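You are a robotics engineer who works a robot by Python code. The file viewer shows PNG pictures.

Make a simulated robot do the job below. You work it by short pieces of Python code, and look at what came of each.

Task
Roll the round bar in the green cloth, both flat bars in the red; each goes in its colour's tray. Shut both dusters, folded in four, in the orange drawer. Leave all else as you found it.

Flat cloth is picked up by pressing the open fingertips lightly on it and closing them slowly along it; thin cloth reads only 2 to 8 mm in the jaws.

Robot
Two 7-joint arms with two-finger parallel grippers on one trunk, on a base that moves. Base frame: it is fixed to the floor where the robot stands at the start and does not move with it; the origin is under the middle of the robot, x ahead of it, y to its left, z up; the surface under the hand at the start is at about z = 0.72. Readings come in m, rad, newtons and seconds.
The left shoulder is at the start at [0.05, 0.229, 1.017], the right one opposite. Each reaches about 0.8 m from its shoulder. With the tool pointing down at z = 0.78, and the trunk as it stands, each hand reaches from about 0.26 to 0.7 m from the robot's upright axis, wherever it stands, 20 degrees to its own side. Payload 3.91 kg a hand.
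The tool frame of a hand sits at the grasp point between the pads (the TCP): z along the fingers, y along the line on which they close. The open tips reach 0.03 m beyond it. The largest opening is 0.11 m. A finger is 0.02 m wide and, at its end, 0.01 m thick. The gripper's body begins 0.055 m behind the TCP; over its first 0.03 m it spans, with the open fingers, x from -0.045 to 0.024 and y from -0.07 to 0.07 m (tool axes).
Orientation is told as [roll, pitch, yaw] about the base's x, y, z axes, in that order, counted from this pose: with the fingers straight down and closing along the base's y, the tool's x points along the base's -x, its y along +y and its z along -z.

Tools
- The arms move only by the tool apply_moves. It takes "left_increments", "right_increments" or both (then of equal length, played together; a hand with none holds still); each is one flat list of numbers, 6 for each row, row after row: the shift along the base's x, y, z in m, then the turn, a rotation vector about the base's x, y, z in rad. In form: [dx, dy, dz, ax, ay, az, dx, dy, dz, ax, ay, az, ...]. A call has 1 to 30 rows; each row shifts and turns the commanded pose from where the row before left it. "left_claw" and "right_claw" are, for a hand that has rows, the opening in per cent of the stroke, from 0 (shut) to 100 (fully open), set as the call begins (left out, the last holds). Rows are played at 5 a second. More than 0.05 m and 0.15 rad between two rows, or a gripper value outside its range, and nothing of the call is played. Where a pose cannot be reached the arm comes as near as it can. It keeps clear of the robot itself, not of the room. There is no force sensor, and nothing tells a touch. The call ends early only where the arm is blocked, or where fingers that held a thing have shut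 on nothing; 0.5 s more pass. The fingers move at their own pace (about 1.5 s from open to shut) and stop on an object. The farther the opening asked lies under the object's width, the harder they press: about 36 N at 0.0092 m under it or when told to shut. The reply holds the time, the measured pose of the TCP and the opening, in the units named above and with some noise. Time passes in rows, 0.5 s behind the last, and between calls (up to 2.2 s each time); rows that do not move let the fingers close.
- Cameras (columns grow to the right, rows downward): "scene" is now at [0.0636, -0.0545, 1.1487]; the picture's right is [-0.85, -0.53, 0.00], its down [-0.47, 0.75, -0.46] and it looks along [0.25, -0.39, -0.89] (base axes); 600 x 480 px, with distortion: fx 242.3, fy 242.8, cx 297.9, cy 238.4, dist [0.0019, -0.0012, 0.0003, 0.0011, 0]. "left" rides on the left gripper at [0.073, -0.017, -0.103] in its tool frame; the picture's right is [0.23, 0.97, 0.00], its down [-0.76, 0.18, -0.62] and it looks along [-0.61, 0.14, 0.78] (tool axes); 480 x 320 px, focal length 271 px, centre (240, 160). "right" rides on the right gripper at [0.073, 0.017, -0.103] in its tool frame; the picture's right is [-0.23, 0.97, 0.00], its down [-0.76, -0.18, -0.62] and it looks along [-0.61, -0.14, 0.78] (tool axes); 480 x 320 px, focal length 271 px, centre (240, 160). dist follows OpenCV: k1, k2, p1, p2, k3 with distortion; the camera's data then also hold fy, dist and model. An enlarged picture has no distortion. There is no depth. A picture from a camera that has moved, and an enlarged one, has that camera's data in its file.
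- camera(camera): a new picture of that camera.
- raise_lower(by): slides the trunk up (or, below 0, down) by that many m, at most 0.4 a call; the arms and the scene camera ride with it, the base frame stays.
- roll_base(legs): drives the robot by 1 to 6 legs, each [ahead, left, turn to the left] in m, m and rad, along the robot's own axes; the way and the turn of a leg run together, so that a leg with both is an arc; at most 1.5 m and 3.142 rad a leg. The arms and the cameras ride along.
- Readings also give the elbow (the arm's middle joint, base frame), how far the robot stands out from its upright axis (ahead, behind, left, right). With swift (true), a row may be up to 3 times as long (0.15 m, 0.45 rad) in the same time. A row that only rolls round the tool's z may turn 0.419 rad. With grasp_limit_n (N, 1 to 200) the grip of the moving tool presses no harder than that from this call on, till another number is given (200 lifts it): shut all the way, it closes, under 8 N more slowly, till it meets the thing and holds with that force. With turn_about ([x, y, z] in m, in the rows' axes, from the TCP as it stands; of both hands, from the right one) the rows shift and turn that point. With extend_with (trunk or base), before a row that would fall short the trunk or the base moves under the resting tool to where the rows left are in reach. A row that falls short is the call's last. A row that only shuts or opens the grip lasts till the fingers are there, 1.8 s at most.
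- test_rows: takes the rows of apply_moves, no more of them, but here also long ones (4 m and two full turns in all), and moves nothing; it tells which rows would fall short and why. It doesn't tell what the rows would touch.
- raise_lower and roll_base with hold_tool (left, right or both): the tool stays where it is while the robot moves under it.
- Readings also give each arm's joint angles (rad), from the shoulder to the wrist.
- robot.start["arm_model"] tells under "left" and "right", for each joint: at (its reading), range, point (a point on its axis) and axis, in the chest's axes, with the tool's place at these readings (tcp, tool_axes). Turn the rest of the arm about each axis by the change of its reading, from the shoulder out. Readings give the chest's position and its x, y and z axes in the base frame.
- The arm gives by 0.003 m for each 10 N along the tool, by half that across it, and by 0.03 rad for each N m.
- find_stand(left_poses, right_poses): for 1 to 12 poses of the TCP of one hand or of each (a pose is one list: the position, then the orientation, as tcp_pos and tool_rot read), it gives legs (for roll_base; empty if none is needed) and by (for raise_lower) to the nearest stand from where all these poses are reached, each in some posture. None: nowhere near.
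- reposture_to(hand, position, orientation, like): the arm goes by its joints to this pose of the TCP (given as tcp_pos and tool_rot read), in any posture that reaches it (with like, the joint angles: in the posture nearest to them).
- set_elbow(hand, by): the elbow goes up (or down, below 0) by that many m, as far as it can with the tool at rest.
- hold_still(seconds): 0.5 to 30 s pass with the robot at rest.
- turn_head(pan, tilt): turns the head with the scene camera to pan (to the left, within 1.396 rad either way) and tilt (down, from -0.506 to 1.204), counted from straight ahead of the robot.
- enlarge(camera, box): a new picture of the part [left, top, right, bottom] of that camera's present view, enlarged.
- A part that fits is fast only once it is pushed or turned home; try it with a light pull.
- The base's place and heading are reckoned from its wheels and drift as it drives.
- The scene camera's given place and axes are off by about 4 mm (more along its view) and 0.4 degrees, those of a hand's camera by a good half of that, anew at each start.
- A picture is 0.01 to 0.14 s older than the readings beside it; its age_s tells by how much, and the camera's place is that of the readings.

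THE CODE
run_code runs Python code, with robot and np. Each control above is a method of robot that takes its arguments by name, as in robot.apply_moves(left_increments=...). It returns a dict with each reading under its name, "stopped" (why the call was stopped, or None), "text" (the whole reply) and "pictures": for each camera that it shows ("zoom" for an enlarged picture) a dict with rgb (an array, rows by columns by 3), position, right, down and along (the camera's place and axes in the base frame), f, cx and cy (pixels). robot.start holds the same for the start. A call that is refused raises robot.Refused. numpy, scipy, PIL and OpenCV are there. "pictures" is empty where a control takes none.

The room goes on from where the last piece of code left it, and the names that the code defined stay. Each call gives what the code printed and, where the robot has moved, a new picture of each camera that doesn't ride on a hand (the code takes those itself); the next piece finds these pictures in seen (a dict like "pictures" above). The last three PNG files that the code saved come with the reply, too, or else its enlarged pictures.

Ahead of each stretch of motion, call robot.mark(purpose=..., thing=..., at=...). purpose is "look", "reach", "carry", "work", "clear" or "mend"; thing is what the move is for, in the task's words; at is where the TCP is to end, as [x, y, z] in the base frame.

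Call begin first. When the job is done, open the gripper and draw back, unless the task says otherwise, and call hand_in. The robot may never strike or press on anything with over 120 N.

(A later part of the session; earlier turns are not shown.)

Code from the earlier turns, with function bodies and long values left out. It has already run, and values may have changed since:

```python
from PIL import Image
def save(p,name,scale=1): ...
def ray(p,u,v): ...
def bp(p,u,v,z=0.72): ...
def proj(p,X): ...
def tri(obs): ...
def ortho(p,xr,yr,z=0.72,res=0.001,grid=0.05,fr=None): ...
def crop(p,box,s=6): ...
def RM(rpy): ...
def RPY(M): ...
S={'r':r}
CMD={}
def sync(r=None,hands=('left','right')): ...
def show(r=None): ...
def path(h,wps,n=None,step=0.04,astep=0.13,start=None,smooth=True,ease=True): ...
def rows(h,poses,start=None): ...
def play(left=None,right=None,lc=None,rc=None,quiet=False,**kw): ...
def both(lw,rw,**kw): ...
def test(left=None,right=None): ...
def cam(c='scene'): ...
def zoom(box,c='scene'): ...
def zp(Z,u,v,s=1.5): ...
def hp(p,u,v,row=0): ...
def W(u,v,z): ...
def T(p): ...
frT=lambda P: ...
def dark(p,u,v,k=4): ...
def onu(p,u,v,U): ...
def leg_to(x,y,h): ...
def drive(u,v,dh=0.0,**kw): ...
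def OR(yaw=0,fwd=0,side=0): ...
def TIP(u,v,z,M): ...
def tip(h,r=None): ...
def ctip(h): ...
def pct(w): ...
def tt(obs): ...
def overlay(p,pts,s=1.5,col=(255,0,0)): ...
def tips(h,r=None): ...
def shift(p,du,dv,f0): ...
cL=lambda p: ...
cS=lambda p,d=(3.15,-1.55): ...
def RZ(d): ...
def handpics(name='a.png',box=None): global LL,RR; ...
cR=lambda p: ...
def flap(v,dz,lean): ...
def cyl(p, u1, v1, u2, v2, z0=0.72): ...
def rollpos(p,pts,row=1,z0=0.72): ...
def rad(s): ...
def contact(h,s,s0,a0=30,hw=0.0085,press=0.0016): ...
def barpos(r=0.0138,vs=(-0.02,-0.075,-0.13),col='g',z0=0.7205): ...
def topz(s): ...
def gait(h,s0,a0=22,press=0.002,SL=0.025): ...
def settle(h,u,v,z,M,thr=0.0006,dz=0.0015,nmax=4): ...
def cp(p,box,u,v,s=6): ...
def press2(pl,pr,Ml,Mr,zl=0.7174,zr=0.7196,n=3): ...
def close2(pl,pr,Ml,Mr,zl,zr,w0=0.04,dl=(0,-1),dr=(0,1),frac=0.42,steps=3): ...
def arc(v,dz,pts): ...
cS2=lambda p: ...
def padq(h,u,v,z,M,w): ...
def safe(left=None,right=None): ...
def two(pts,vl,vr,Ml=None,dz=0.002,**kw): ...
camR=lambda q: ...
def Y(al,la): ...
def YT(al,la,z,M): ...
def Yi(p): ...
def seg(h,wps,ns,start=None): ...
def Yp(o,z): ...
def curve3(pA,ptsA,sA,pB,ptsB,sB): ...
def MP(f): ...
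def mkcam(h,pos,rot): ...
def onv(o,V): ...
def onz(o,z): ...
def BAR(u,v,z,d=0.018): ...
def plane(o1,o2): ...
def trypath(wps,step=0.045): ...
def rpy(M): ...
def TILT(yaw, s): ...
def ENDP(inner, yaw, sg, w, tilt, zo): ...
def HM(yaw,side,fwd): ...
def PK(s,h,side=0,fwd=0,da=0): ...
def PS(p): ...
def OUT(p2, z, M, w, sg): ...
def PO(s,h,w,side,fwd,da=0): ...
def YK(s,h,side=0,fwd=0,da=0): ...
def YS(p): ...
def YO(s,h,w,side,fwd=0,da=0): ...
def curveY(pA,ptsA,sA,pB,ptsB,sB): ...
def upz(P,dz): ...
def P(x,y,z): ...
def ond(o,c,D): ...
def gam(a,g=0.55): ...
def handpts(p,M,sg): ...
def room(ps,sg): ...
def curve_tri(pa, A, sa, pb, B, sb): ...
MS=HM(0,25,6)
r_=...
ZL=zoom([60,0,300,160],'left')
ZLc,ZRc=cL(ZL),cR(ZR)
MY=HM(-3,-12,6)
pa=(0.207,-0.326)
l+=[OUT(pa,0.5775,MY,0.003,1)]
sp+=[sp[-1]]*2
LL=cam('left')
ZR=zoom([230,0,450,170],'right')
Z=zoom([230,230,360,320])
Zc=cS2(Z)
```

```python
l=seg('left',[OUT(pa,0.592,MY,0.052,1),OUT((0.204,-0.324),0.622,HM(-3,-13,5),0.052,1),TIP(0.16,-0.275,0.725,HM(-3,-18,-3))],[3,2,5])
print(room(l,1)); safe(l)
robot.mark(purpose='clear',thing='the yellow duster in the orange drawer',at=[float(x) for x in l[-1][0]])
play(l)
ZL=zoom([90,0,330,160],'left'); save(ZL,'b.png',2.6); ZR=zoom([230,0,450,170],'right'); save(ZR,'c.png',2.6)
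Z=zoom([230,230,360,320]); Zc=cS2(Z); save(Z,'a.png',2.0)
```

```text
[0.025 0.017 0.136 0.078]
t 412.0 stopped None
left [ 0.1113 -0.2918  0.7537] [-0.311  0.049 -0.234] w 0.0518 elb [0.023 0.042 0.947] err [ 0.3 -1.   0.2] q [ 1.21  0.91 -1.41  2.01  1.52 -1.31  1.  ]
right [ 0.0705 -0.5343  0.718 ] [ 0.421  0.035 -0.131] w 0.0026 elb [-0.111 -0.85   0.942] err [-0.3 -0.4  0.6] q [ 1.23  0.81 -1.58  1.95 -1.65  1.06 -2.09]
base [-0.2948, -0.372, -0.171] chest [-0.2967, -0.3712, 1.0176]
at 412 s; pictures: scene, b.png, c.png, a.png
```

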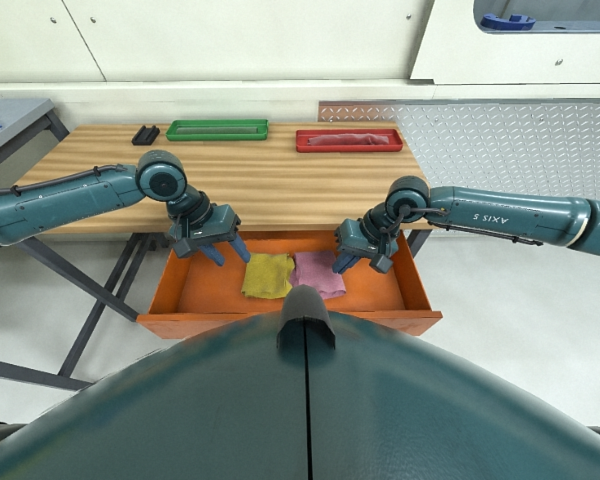

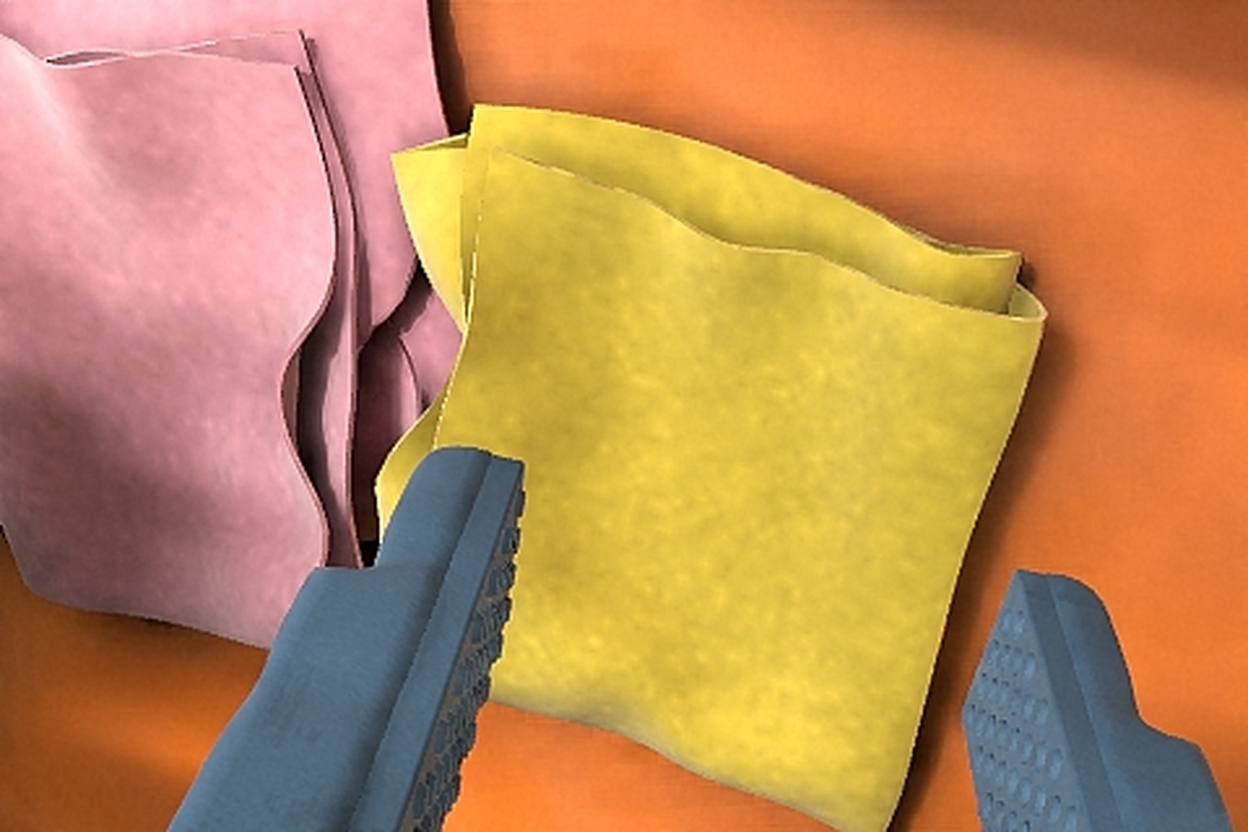

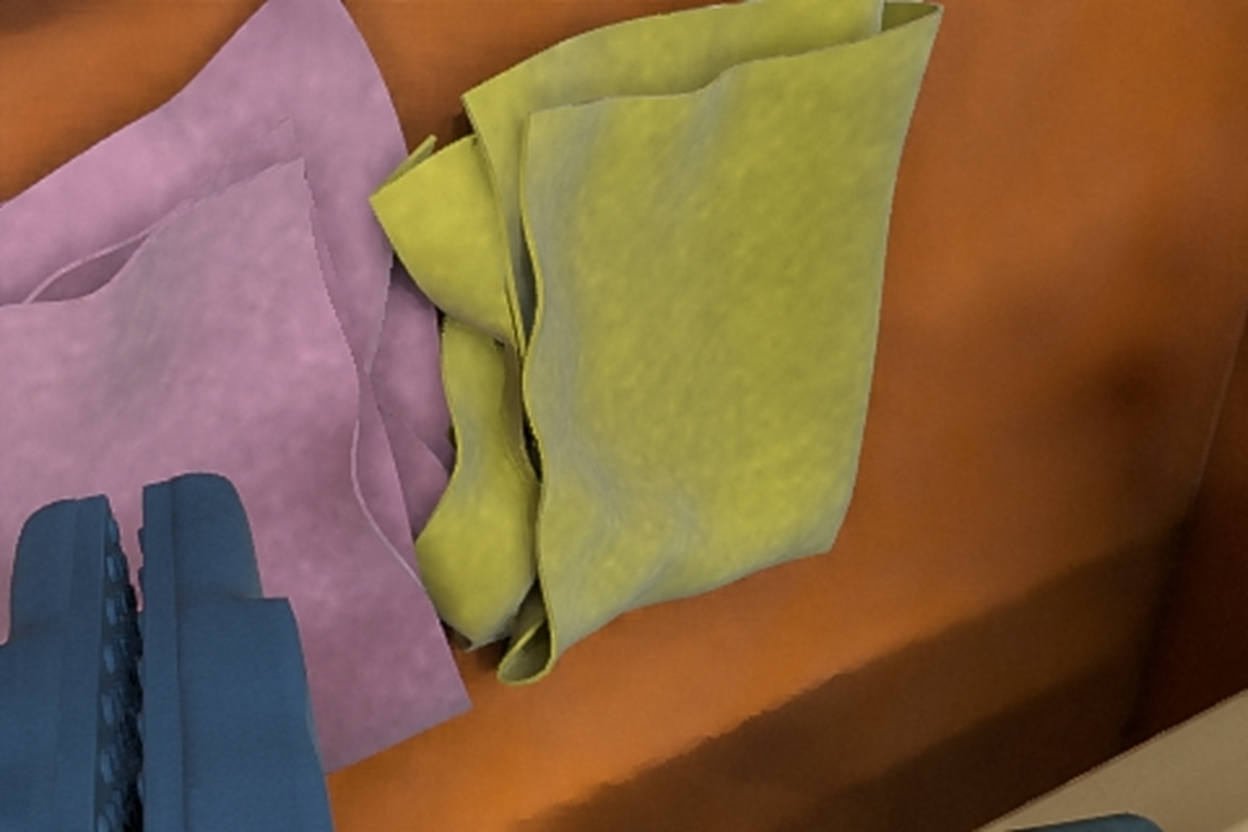

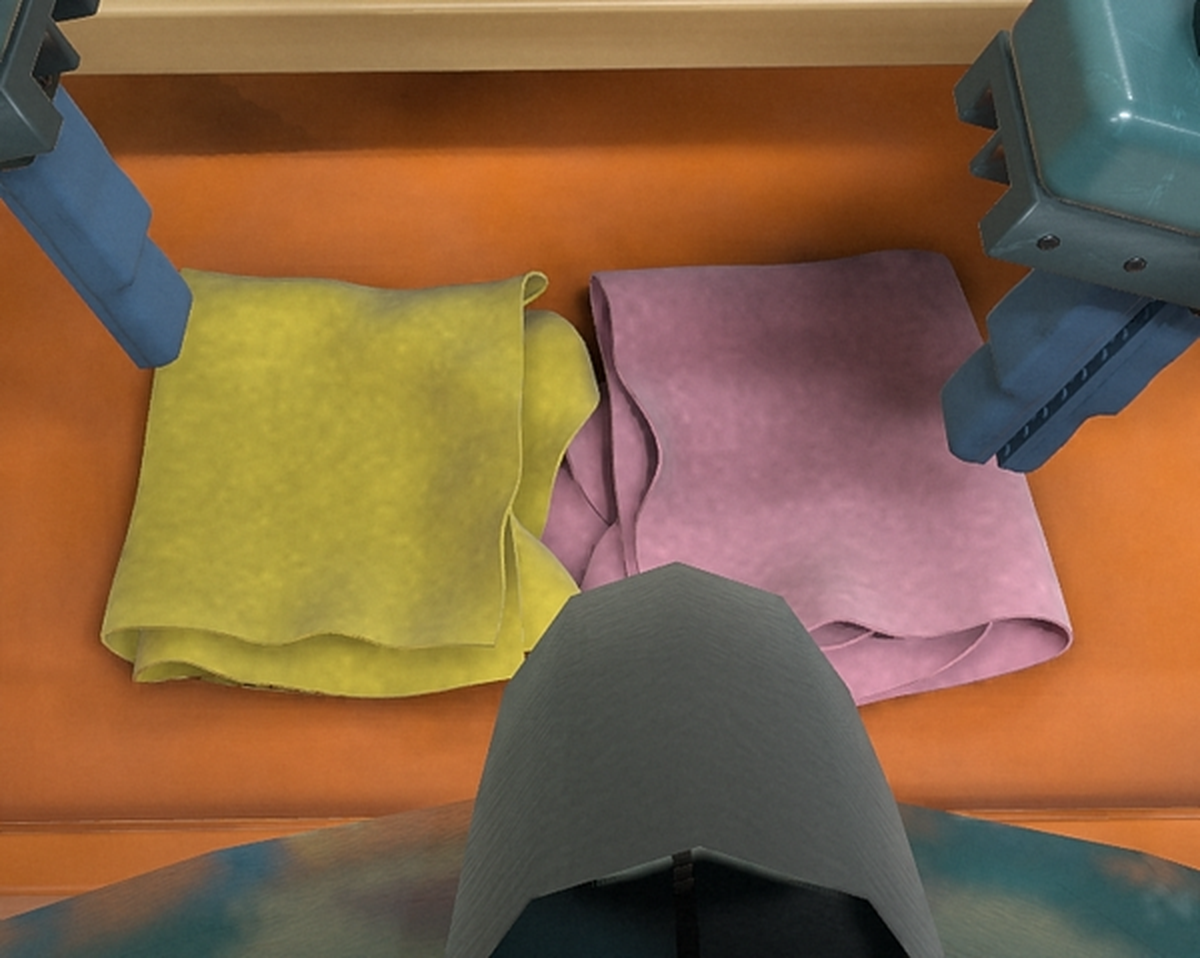

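```python
ZLc,ZRc=cL(ZL),cR(ZR)
print('L1 corner',tt([zp(Zc,496,644,2),zp(ZRc,529,113,2.6),zp(ZLc,490,148,2.6)]))
print('L2 corner',tt([zp(ZRc,463,95,2.6),zp(ZLc,474,104,2.6)]))
print('L3 corner',tt([zp(ZRc,370,200,2.6),zp(ZLc,391,154,2.6)]))
print('near fold',tt([zp(Zc,101,634,2),zp(ZRc,943,7,2.6),zp(ZLc,1047,316,2.6)]))
L1R=[(529,113),(522,180),(530,250),(541,300),(527,370),(530,420),(541,480),(539,560),(545,610),(554,660)]
curve_tri(Zc,[(503,570),(505,520),(520,470),(521,410),(524,350),(523,290)],2,ZRc,L1R,2.6)
print('pink corner',tt([zp(ZRc,304,158,2.6),zp(ZLc,296,66,2.6)]),'pink wave',tt([zp(Zc,660,455,2),zp(ZRc,353,465,2.6)]))
Image.fromarray(ortho(Zc,(0.09,0.33),(-0.56,-0.21),0.58,0.0004,0.05,fr=frT)).save('a.png')
print(S['r']['text'][:1500])
```

```text
L1 corner (array([ 0.1539, -0.3737,  0.5897]), array([0.6, 0.6, 1.2]))
L2 corner (array([ 0.1488, -0.382 ,  0.5803]), array([1.1, 1.1]))
L3 corner (array([ 0.1632, -0.4018,  0.5757]), array([1.3, 1.3]))
near fold (array([ 0.1588, -0.2627,  0.5836]), array([0.8, 2.1, 2.7]))
(503, 570) [528. 237.] (array([ 0.1773, -0.3745,  0.5894]), array([0.1, 0.1]))
(505, 520) [539. 312.] (array([ 0.1918, -0.3745,  0.592 ]), array([0., 0.]))
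(520, 470) [528. 394.] (array([ 0.2079, -0.3781,  0.5925]), array([0., 0.]))
(521, 410) [541. 478.] (array([ 0.2264, -0.3777,  0.5953]), array([0., 0.]))
(524, 350) [540. 565.] (array([ 0.2483, -0.3776,  0.5938]), array([0., 0.]))
(523, 290) [551. 644.] (array([ 0.2689, -0.3765,  0.5958]), array([0., 0.]))
pink corner (array([ 0.1503, -0.419 ,  0.5833]), array([1.3, 1.3])) pink wave (array([ 0.2124, -0.4191,  0.5903]), array([1.9, 1.9]))
t: 412.0
left_tcp_pos: [0.1113, -0.2918, 0.7537]
left_tool_rot: [-0.311, 0.049, -0.234]
left_gripper_width: 0.0518
left_joint angles: [1.206, 0.911, -1.412, 2.009, 1.522, -1.307, 1.002]
left_elbow: [0.0231, 0.0419, 0.947]
right_tcp_pos: [0.0705, -0.5343, 0.718]
right_tool_rot: [0.421, 0.035, -0.131]
right_gripper_width: 0.0026
right_joint angles: [1.234, 0.808, -1.581, 1.951, -1.648, 1.065, -2.089]
right_elbow: [-0.1108, -0.8501, 0.9421]
left joints allow a turn about the tool's z of: [4.014, -1.92]
trunk travel left (down, up): [-0.237, 0.266]
robot x, y, heading: [-0.2948, -0.372, -0.171]
stands out: [0.45, 0.3, 0.52, 0.5]
chest position: [-0.2967, -0.3712, 1.0176]
chest axes: [[0.985, -0.1724, 0.0], [0.1724, 0.985, 0.0], [0.0, 0.0, 1.0]]
head pan, tilt: [-0.002, 0.902]
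at 412 s; pictures: a.png
```

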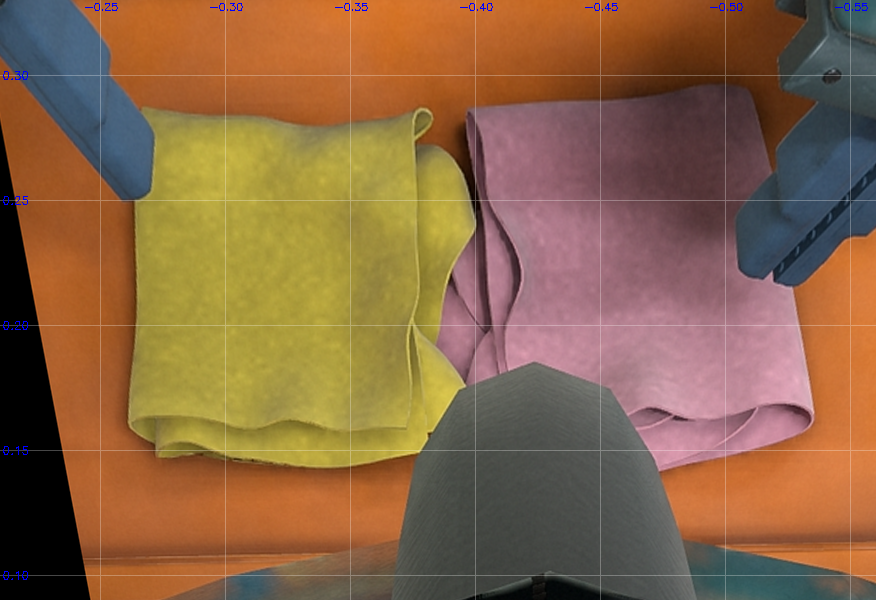

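```python
Zf=zoom([125,150,455,350]); Zfc=cS2(Zf); save(Zf,'a.png',2.2)
for v in (-0.56,-0.60,-0.64):
  for yaw in (0,30,60):
    wps=[TIP(0.13,(v-0.5)/2,0.725,OR(yaw/3,0,18)),TIP(0.035,v,0.72,OR(yaw,0,10)),TIP(0.025,v,0.65,OR(yaw,0,10))]
    a=path('right',wps,step=0.04)
    b=path('right',[TIP(0.14,v,0.65,OR(yaw/2,22,8)),TIP(0.268,v,0.65,OR(0,42,5))],step=0.03,start=a[-1])
    print(v,yaw,len(a),len(b),test(right=(a+b)[:30])[:260])
```

```text
-0.56 0 7 9 every row is in reach
-0.56 30 7 9 every row is in reach
-0.56 60 12 11 every row is in reach
-0.6 0 8 9 right hand would fall short: row 6 (row 6: joint 4 at its end (1 is at the shoulder); short by 0.013 m and 0.017 rad; another posture of the arm reaches the last pose; with extend_with the robot looks for a place from which the rows are in reach)
-0.6 30 8 9 right hand would fall short: row 6 (row 6: joint 4 at its end (1 is at the shoulder); short by 0.008 m and 0.035 rad; another posture of the arm reaches the last pose; with extend_with the robot looks for a place from which the rows are in reach)
-0.6 60 12 11 right hand would fall short: row 9 (row 9: joint 4 at its end (1 is at the shoulder); short by 0.003 m and 0.017 rad; another posture of the arm reaches the last pose; with extend_with the robot looks for a place from which the rows are in reach)
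-0.64 0 9 9 right hand would fall short: row 7 (row 7: joint 4 at its end (1 is at the shoulder); short by 0.008 m and 0.0 rad; another posture of the arm reaches the last pose; with extend_with the robot looks for a place from which the rows are in reach)
-0.64 30 9 9 right hand would fall short: row 7 (row 7: joint 4 at its end (1 is at the shoulder); short by 0.008 m and 0.017 rad; another posture of the arm reaches the last pose; with extend_with the robot looks for a place from which the rows are in reach)
-0.64 60 12 11 right hand would fall short: row 10 (row 10: joint 4, 7 at its end (1 is at the shoulder); short by 0.013 m and 0.035 rad; another posture of the arm reaches the last pose; with extend_with the robot looks for a place from which the rows are in reach)
at 412 s; pictures: scene, a.png
```

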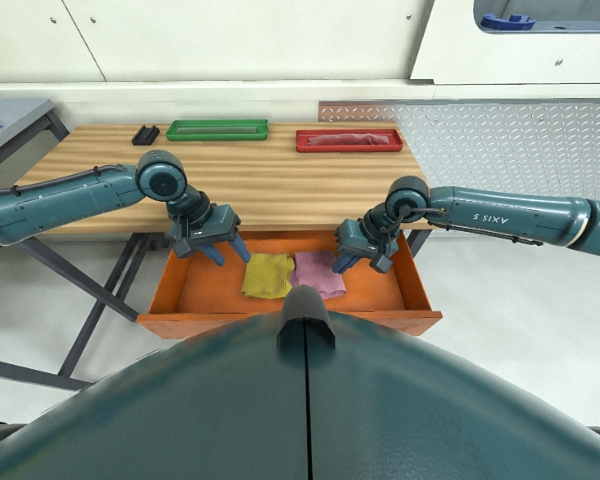

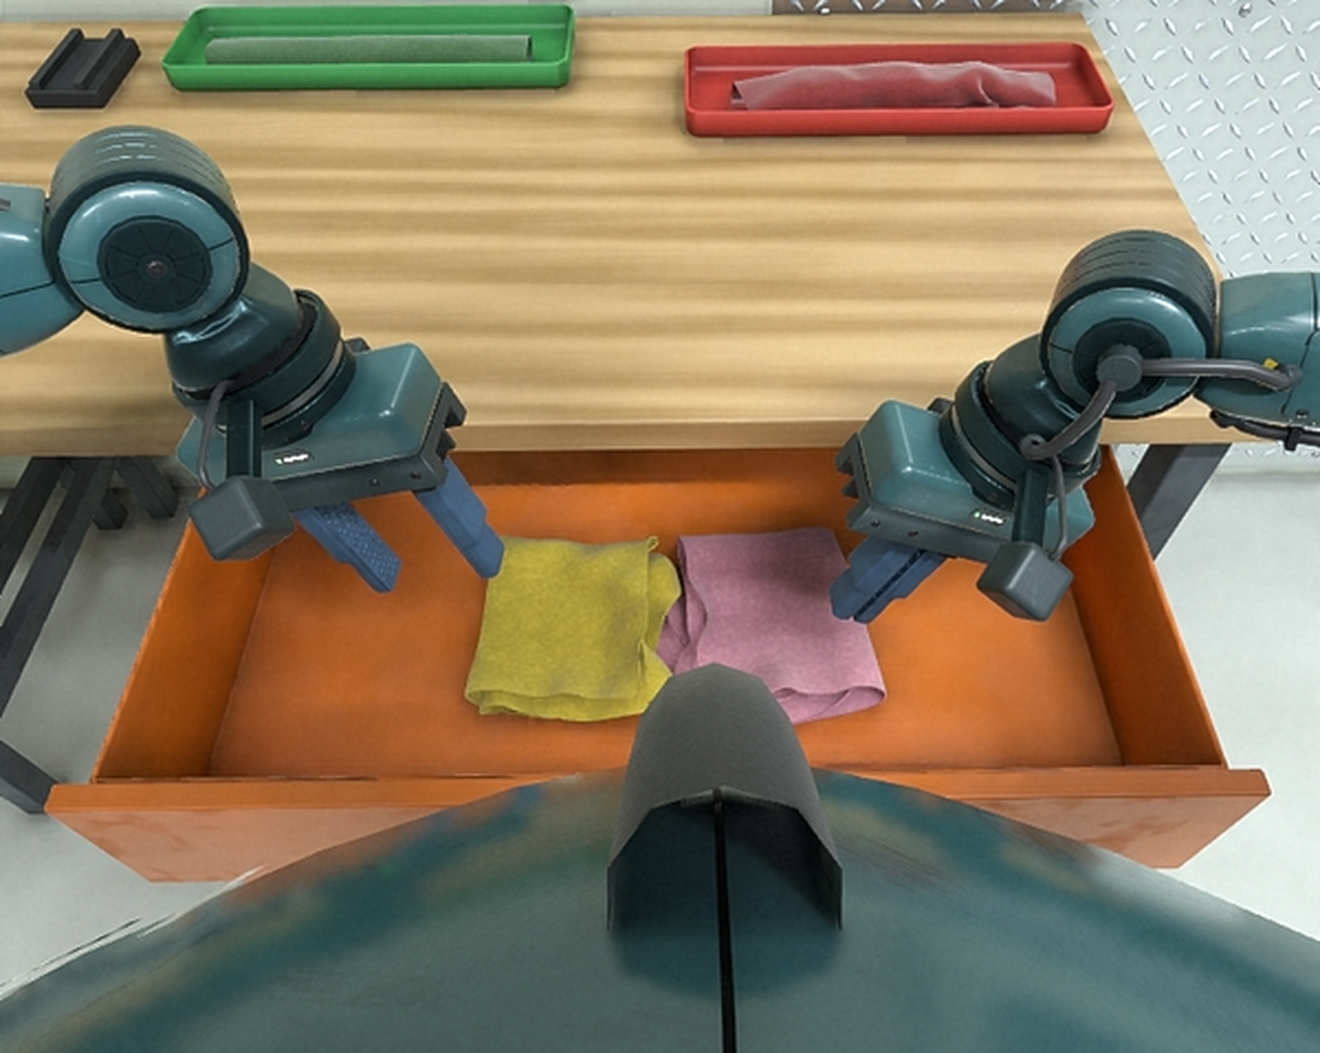

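```python
l,r_=both([TIP(0.20,-0.235,0.79,HM(0,-12,5))],[TIP(0.225,-0.47,0.755,OR(0,22,12))],step=0.03)
print(len(l),room(l,1),room(r_,-1)); safe(l,r_)
robot.mark(purpose='reach',thing='the orange drawer, to shut it',at=[float(x) for x in TIP(0.035,-0.46,0.645,OR(0,45,5))[0]])
play(l,r_,lc=100,quiet=True)
b=T(np.array(list(S['r']['robot x, y, heading'][:2])+[0])); print(b)
r=robot.roll_base(legs=[[-0.20,0,0]]); S['r']=r; sync(r); show(); print(tip('left'),tip('right'))
Zf=zoom([150,120,450,320]); Zfc=cS2(Zf); save(Zf,'a.png',2.2); RR=cam('right'); save(RR,'b.png',2)
```

```text
5 [0.091 0.138 0.143 0.221] [0.068 0.099 0.118 0.178]
[-0.22229653 -0.41937488  0.        ]
t 415.8 stopped None
left [-0.0413 -0.2268  0.8192] [-0.211 -0.087 -0.183] w 0.1099 elb [-0.175  0.088  0.982] err [0. 0. 0.] q [ 1.36  0.96 -1.37  2.02  1.52 -1.43  1.01]
right [-0.0709 -0.4728  0.7822] [ 0.228 -0.375 -0.265] w 0.0026 elb [-0.252 -0.778  0.973] err [0. 0. 0.] q [ 1.4   0.62 -1.6   2.06 -2.12  1.29 -1.58]
base [-0.4893, -0.3354, -0.174] chest [-0.4911, -0.3376, 1.0169]
[ 0.00314631 -0.23681273  0.78997629] [ 0.0274172  -0.47193388  0.75500721]
at 416 s; pictures: scene, a.png, b.png
```

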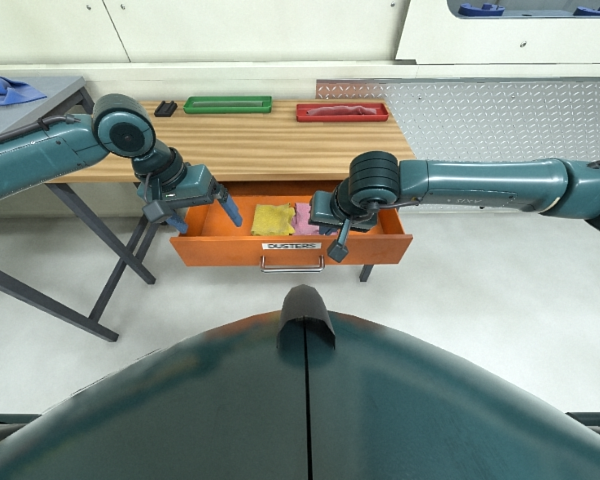

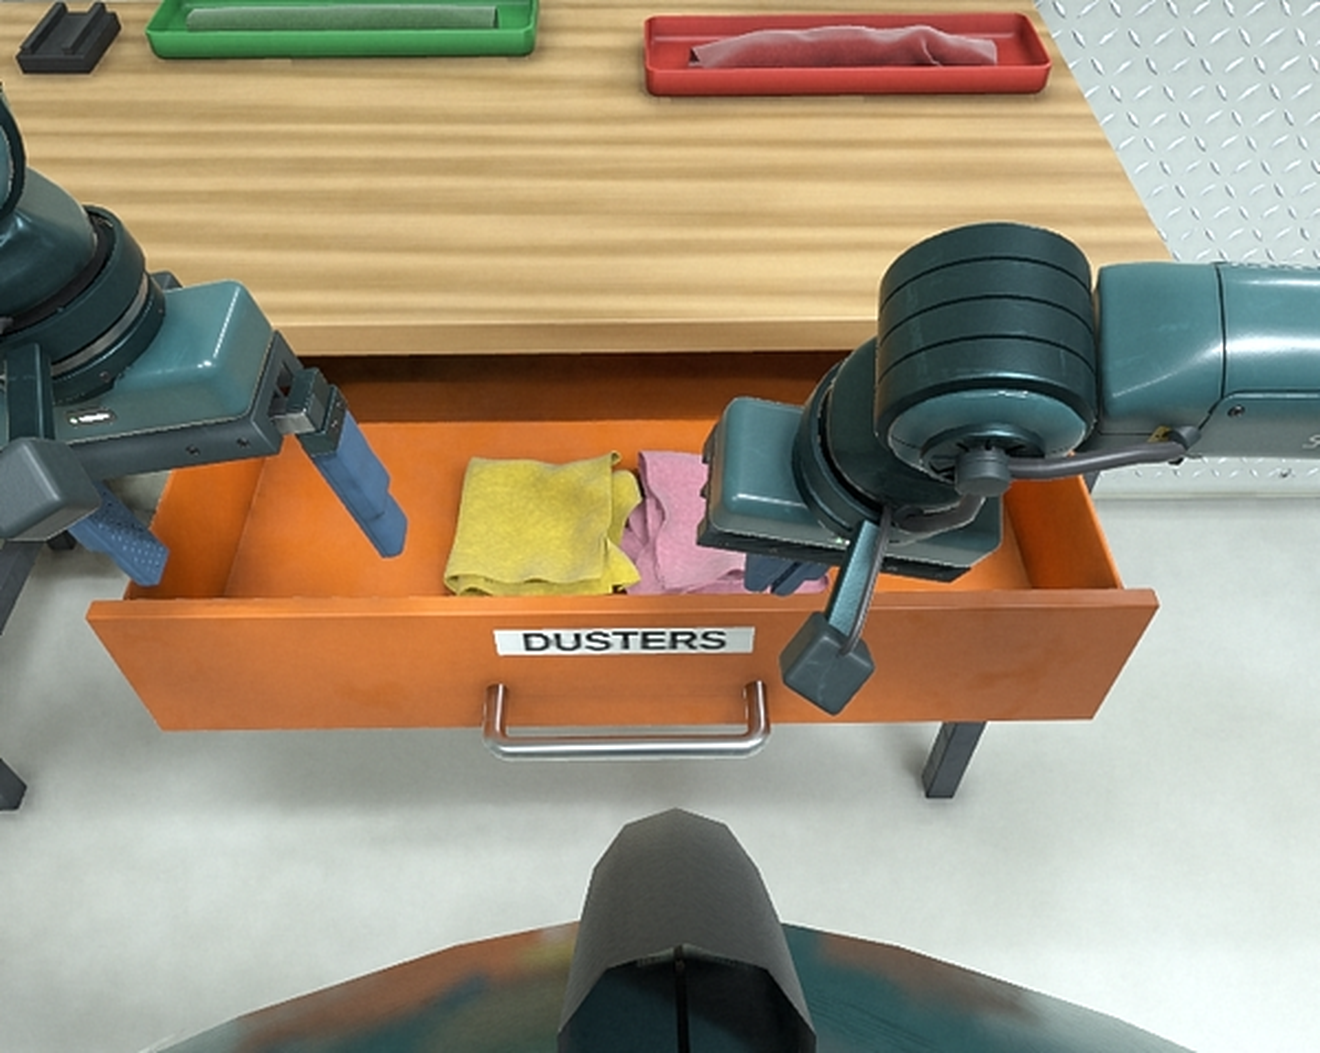

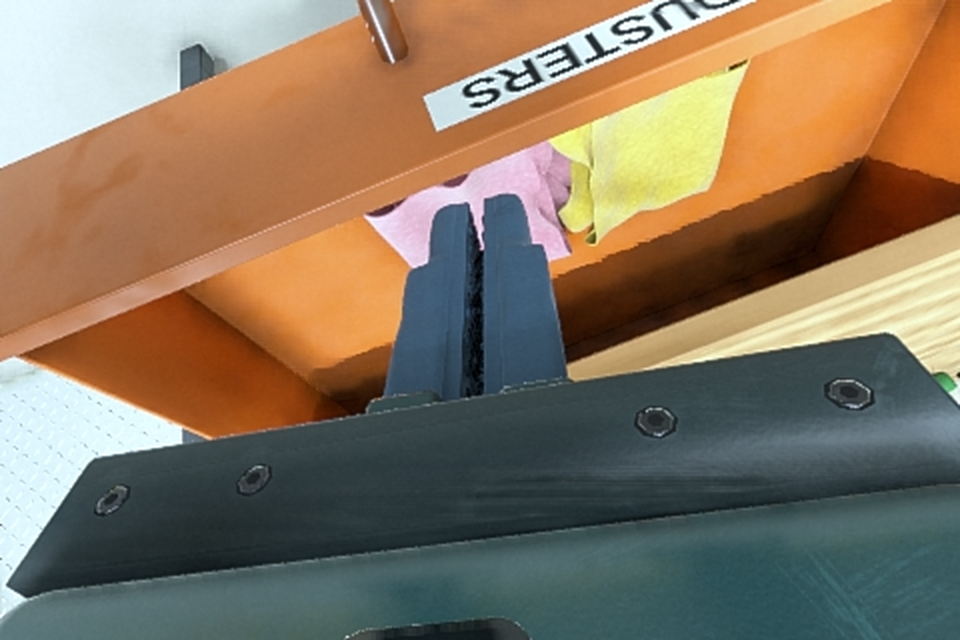

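```python
Rc=cR(RR)
print('label top right',tt([zp(Zfc,755,627,2.2),zp(Rc,438,130,2)]),'label bottom right',tt([zp(Zfc,751,652,2.2),zp(Rc,423,96,2)]))
print('post foot',tt([zp(Zfc,755,688,2.2),zp(Rc,396,52,2)]))
def P2(x,y,z): return T(bp(*zp(Zfc,x,y,2.2),z)).round(4)
print('table edge',P2(290,326,.72),P2(870,320,.72))
for z in (0.675,0.68,0.687): print(z,'front outer top',P2(87,619,z),P2(1158,606,z))
print('bar',P2(625,746,0.601))
MP=OR(0,45,5)
a=path('right',[TIP(0.012,-0.485,0.695,OR(0,36,8)),TIP(0.025,-0.49,0.645,MP),TIP(0.06,-0.49,0.641,MP)],step=0.028)
b=path('right',[TIP(0.25,-0.487,0.641,MP)],step=0.024,start=a[-1])
print(len(a),len(b),test(right=a+b))
```

```text
label top right (array([ 0.0781, -0.4727,  0.6446]), array([1., 1.])) label bottom right (array([ 0.0944, -0.4737,  0.5954]), array([0.5, 0.5]))
post foot (array([ 0.0879, -0.4787,  0.5612]), array([0.5, 0.5]))
table edge [ 0.2682 -0.1655  0.72  ] [ 0.2789 -0.5528  0.72  ]
0.675 front outer top [ 0.0554 -0.0844  0.675 ] [ 0.0718 -0.7044  0.675 ]
0.68 front outer top [ 0.0516 -0.0878  0.68  ] [ 0.0678 -0.7015  0.68  ]
0.687 front outer top [ 0.0463 -0.0926  0.687 ] [ 0.0622 -0.6974  0.687 ]
bar [ 0.0185 -0.3938  0.601 ]
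7 9 every row is in reach
at 416 s; pictures: scene
```

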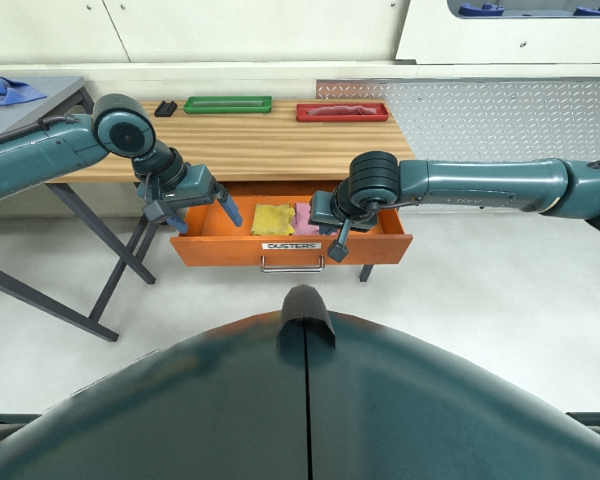

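```python
a=path('right',[TIP(0.012,-0.487,0.695,OR(0,36,8)),TIP(0.022,-0.492,0.648,MP),TIP(0.045,-0.492,0.641,MP)],step=0.028)
b=path('right',[TIP(0.262,-0.487,0.641,MP)],step=0.022,start=a[-1])
safe(right=a+b)
robot.mark(purpose='work',thing='the orange drawer: push it shut',at=[float(x) for x in b[-1][0]])
play(right=a+b); print(tip('right'),ctip('right'))
Zf=zoom([150,120,450,320]); Zfc=cS2(Zf); save(Zf,'a.png',2.2); RR=cam('right'); save(RR,'b.png',2); LL=cam('left'); save(LL,'c.png',2)
```

```text
t 419.9 stopped None
left [-0.0419 -0.2269  0.8192] [-0.211 -0.087 -0.183] w 0.1099 elb [-0.176  0.088  0.981] err [-0.6 -0.1  0. ] q [ 1.37  0.96 -1.36  2.02  1.52 -1.43  1.01]
right [ 0.1475 -0.5247  0.6627] [ 0.126 -0.78  -0.272] w 0.0026 elb [-0.187 -0.657  0.968] err [-0.5 -0.2  0.6] q [ 1.45  0.16 -2.2   1.07 -2.4   0.62 -1.42]
base [-0.4913, -0.3333, -0.167] chest [-0.4916, -0.3375, 1.0165]
[ 0.26157107 -0.48727407  0.64154167] [ 0.262 -0.487  0.641]
at 420 s; pictures: scene, a.png, b.png, c.png
```

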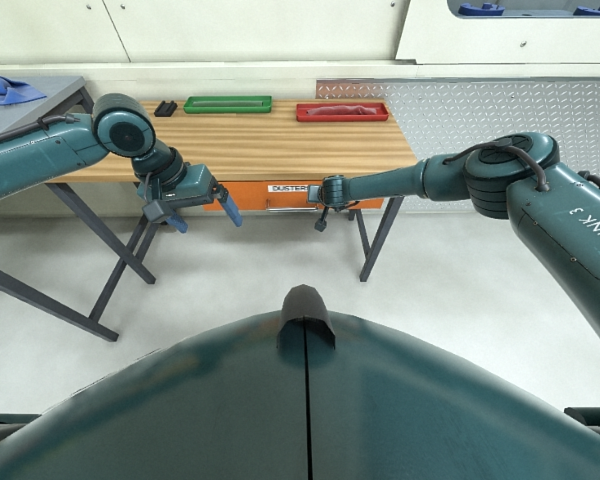

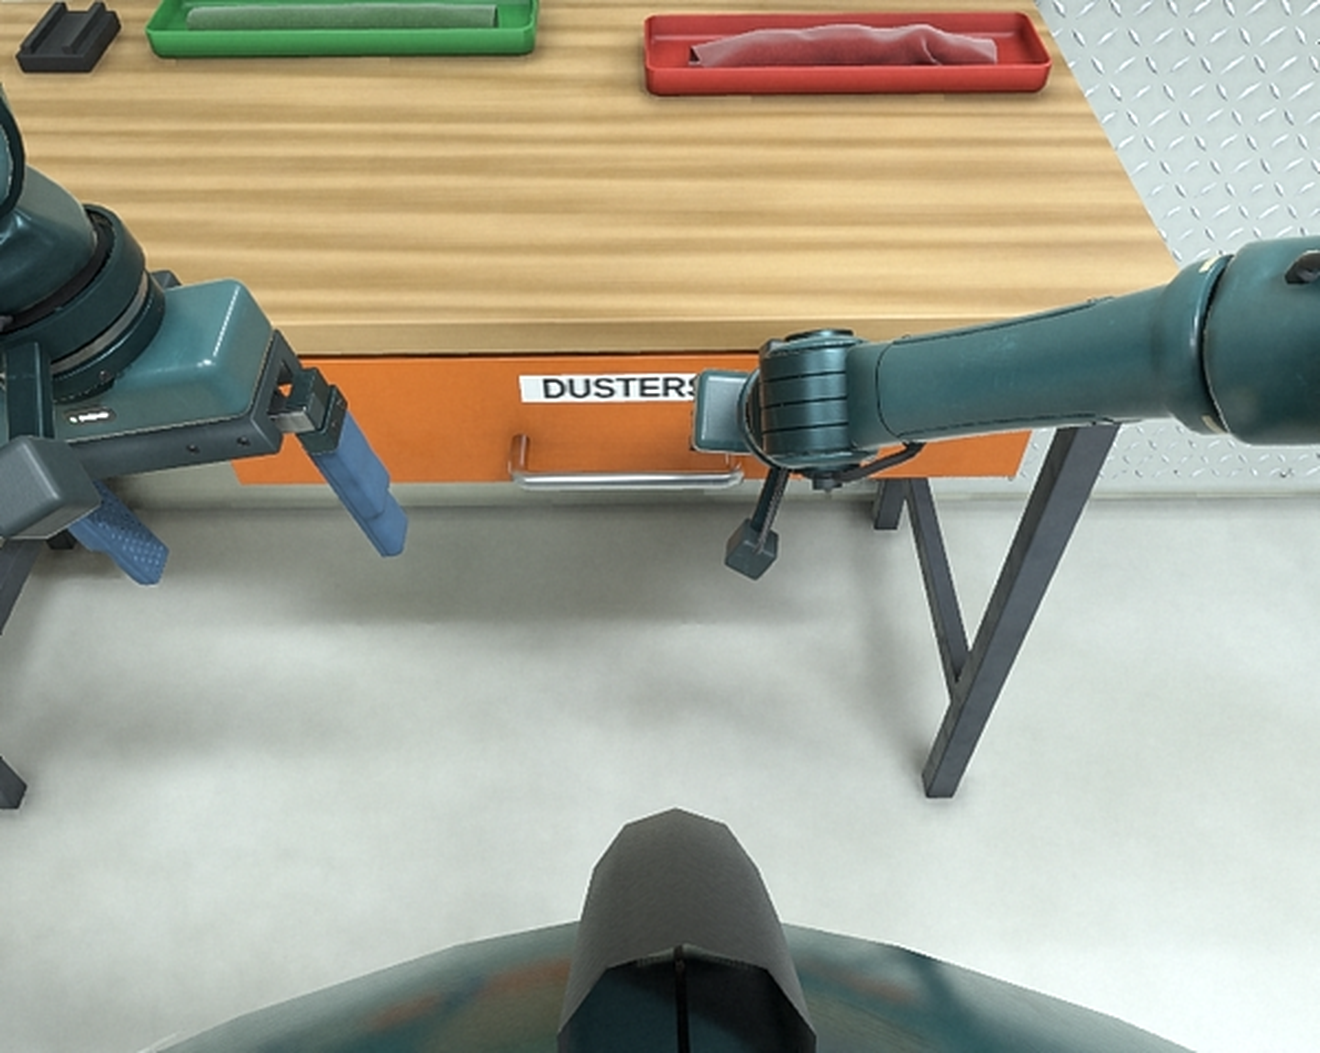

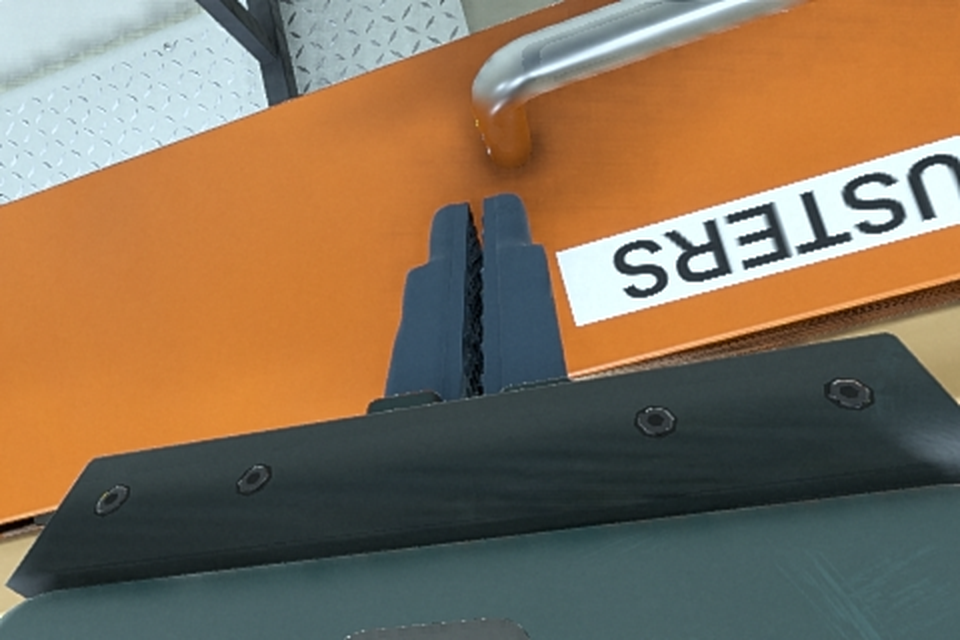

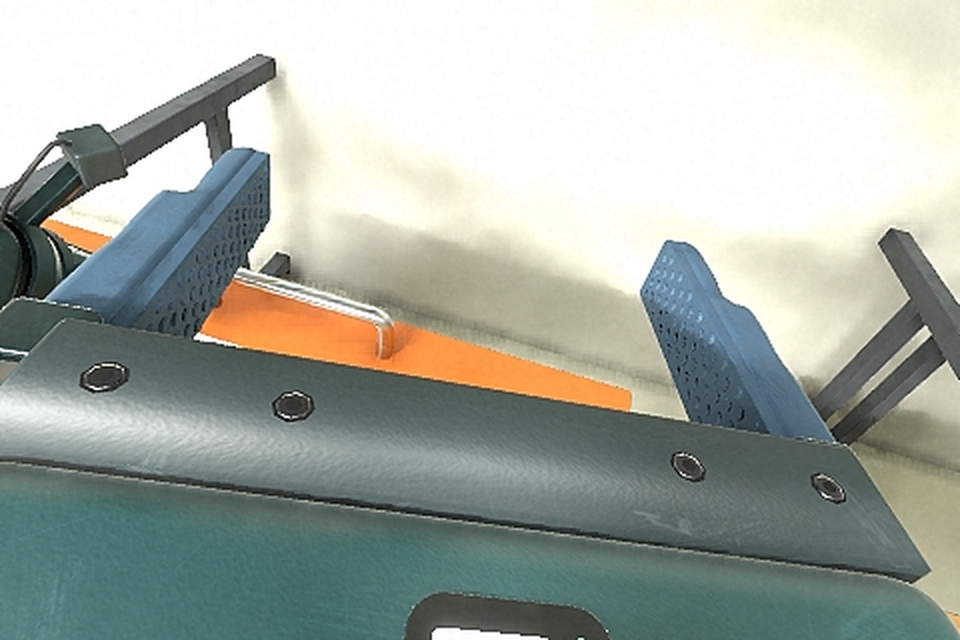

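```python
robot.mark(purpose='work',thing='the orange drawer: press it home',at=[float(x) for x in TIP(0.274,-0.487,0.641,MP)[0]])
u=0.262
for k in range(4):
    u+=0.007 if k==0 else 0.005
    play(right=[TIP(u,-0.487,0.641,MP)],quiet=True)
    e=tip('right')-ctip('right'); print(round(u,3),(e*1000).round(1),S['r']['stopped'],S['r']['right_gripper_width'])
    if e[0]<-0.002 or S['r']['stopped']: break
Zf=zoom([150,120,450,320]); Zfc=cS2(Zf); save(Zf,'a.png',2.2); RR=cam('right'); save(RR,'b.png',2)
```

```text
0.269 [ 0.5 -1.   0.7] None 0.0026
0.274 [-0.2 -0.5 -0.3] None 0.0026
0.279 [-2.5 -0.9  0.5] None 0.0023
at 422 s; pictures: scene, a.png, b.png
```

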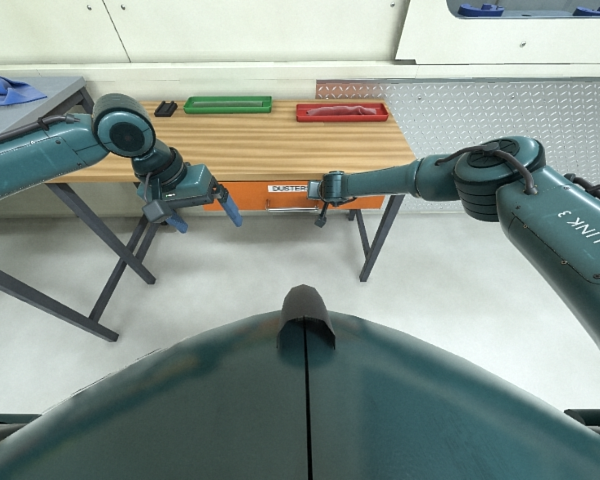

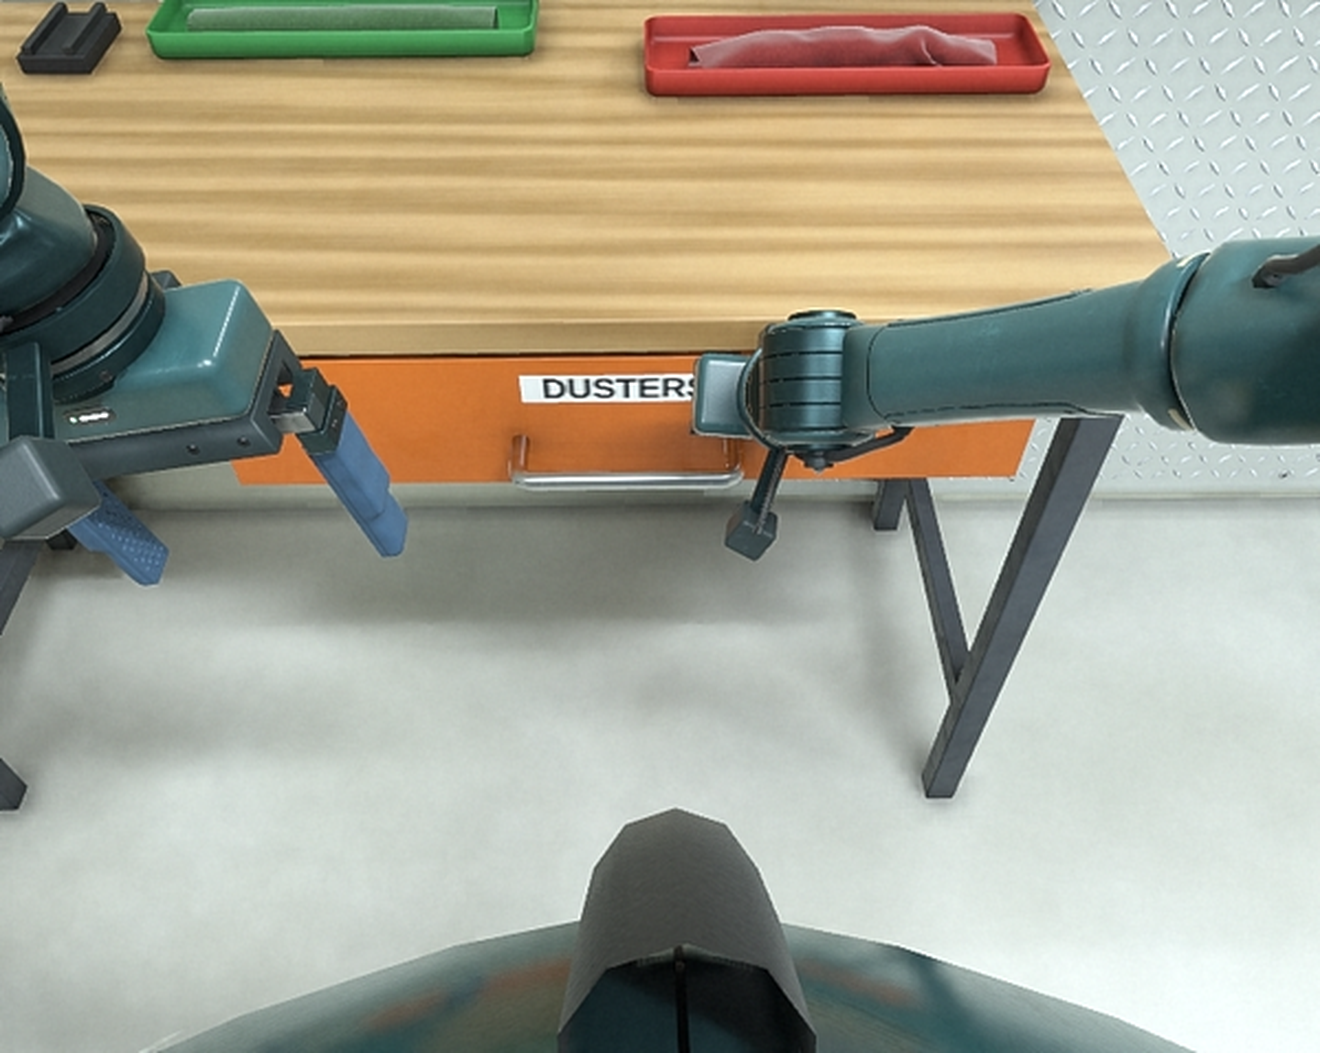

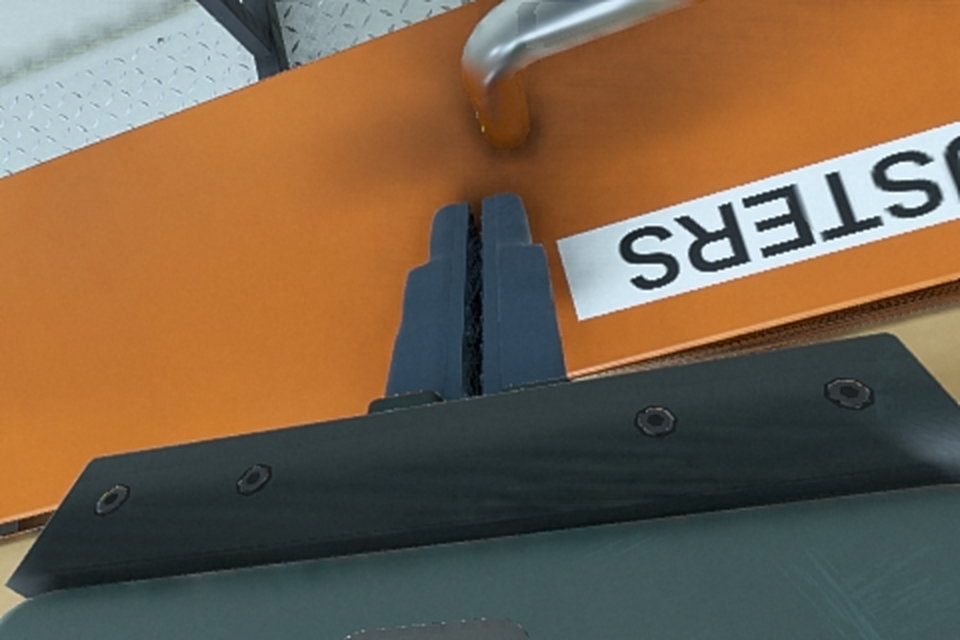

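```python
r_=path('right',[TIP(0.20,-0.495,0.675,OR(0,40,5)),TIP(0.06,-0.57,0.78,OR(0,12,10))],step=0.04)
safe(right=r_)
robot.mark(purpose='clear',thing='the orange drawer',at=[float(x) for x in r_[-1][0]])
play(right=r_[:2],quiet=True) if False else None
play(right=r_,rc=100)
Zg=zoom([150,75,285,135]); save(Zg,'a.png',2); Zr=zoom([285,85,400,135]); save(Zr,'b.png',2)
Zf=zoom([170,150,420,260]); save(Zf,'c.png',2)
```

```text
t 424.2 stopped None
left [-0.0416 -0.2265  0.8189] [-0.211 -0.085 -0.183] w 0.1099 elb [-0.176  0.088  0.982] err [-0.3  0.3 -0.3] q [ 1.36  0.96 -1.37  2.02  1.52 -1.43  1.01]
right [-0.0518 -0.5761  0.809 ] [ 0.183 -0.206 -0.218] w 0.1096 elb [-0.292 -0.804  1.099] err [-0.2 -0.8  0.1] q [ 1.96  0.74 -2.15  1.9  -1.5   0.94 -2.01]
base [-0.4913, -0.3333, -0.167] chest [-0.4915, -0.3373, 1.0171]
at 424 s; pictures: scene, a.png, b.png, c.png
```

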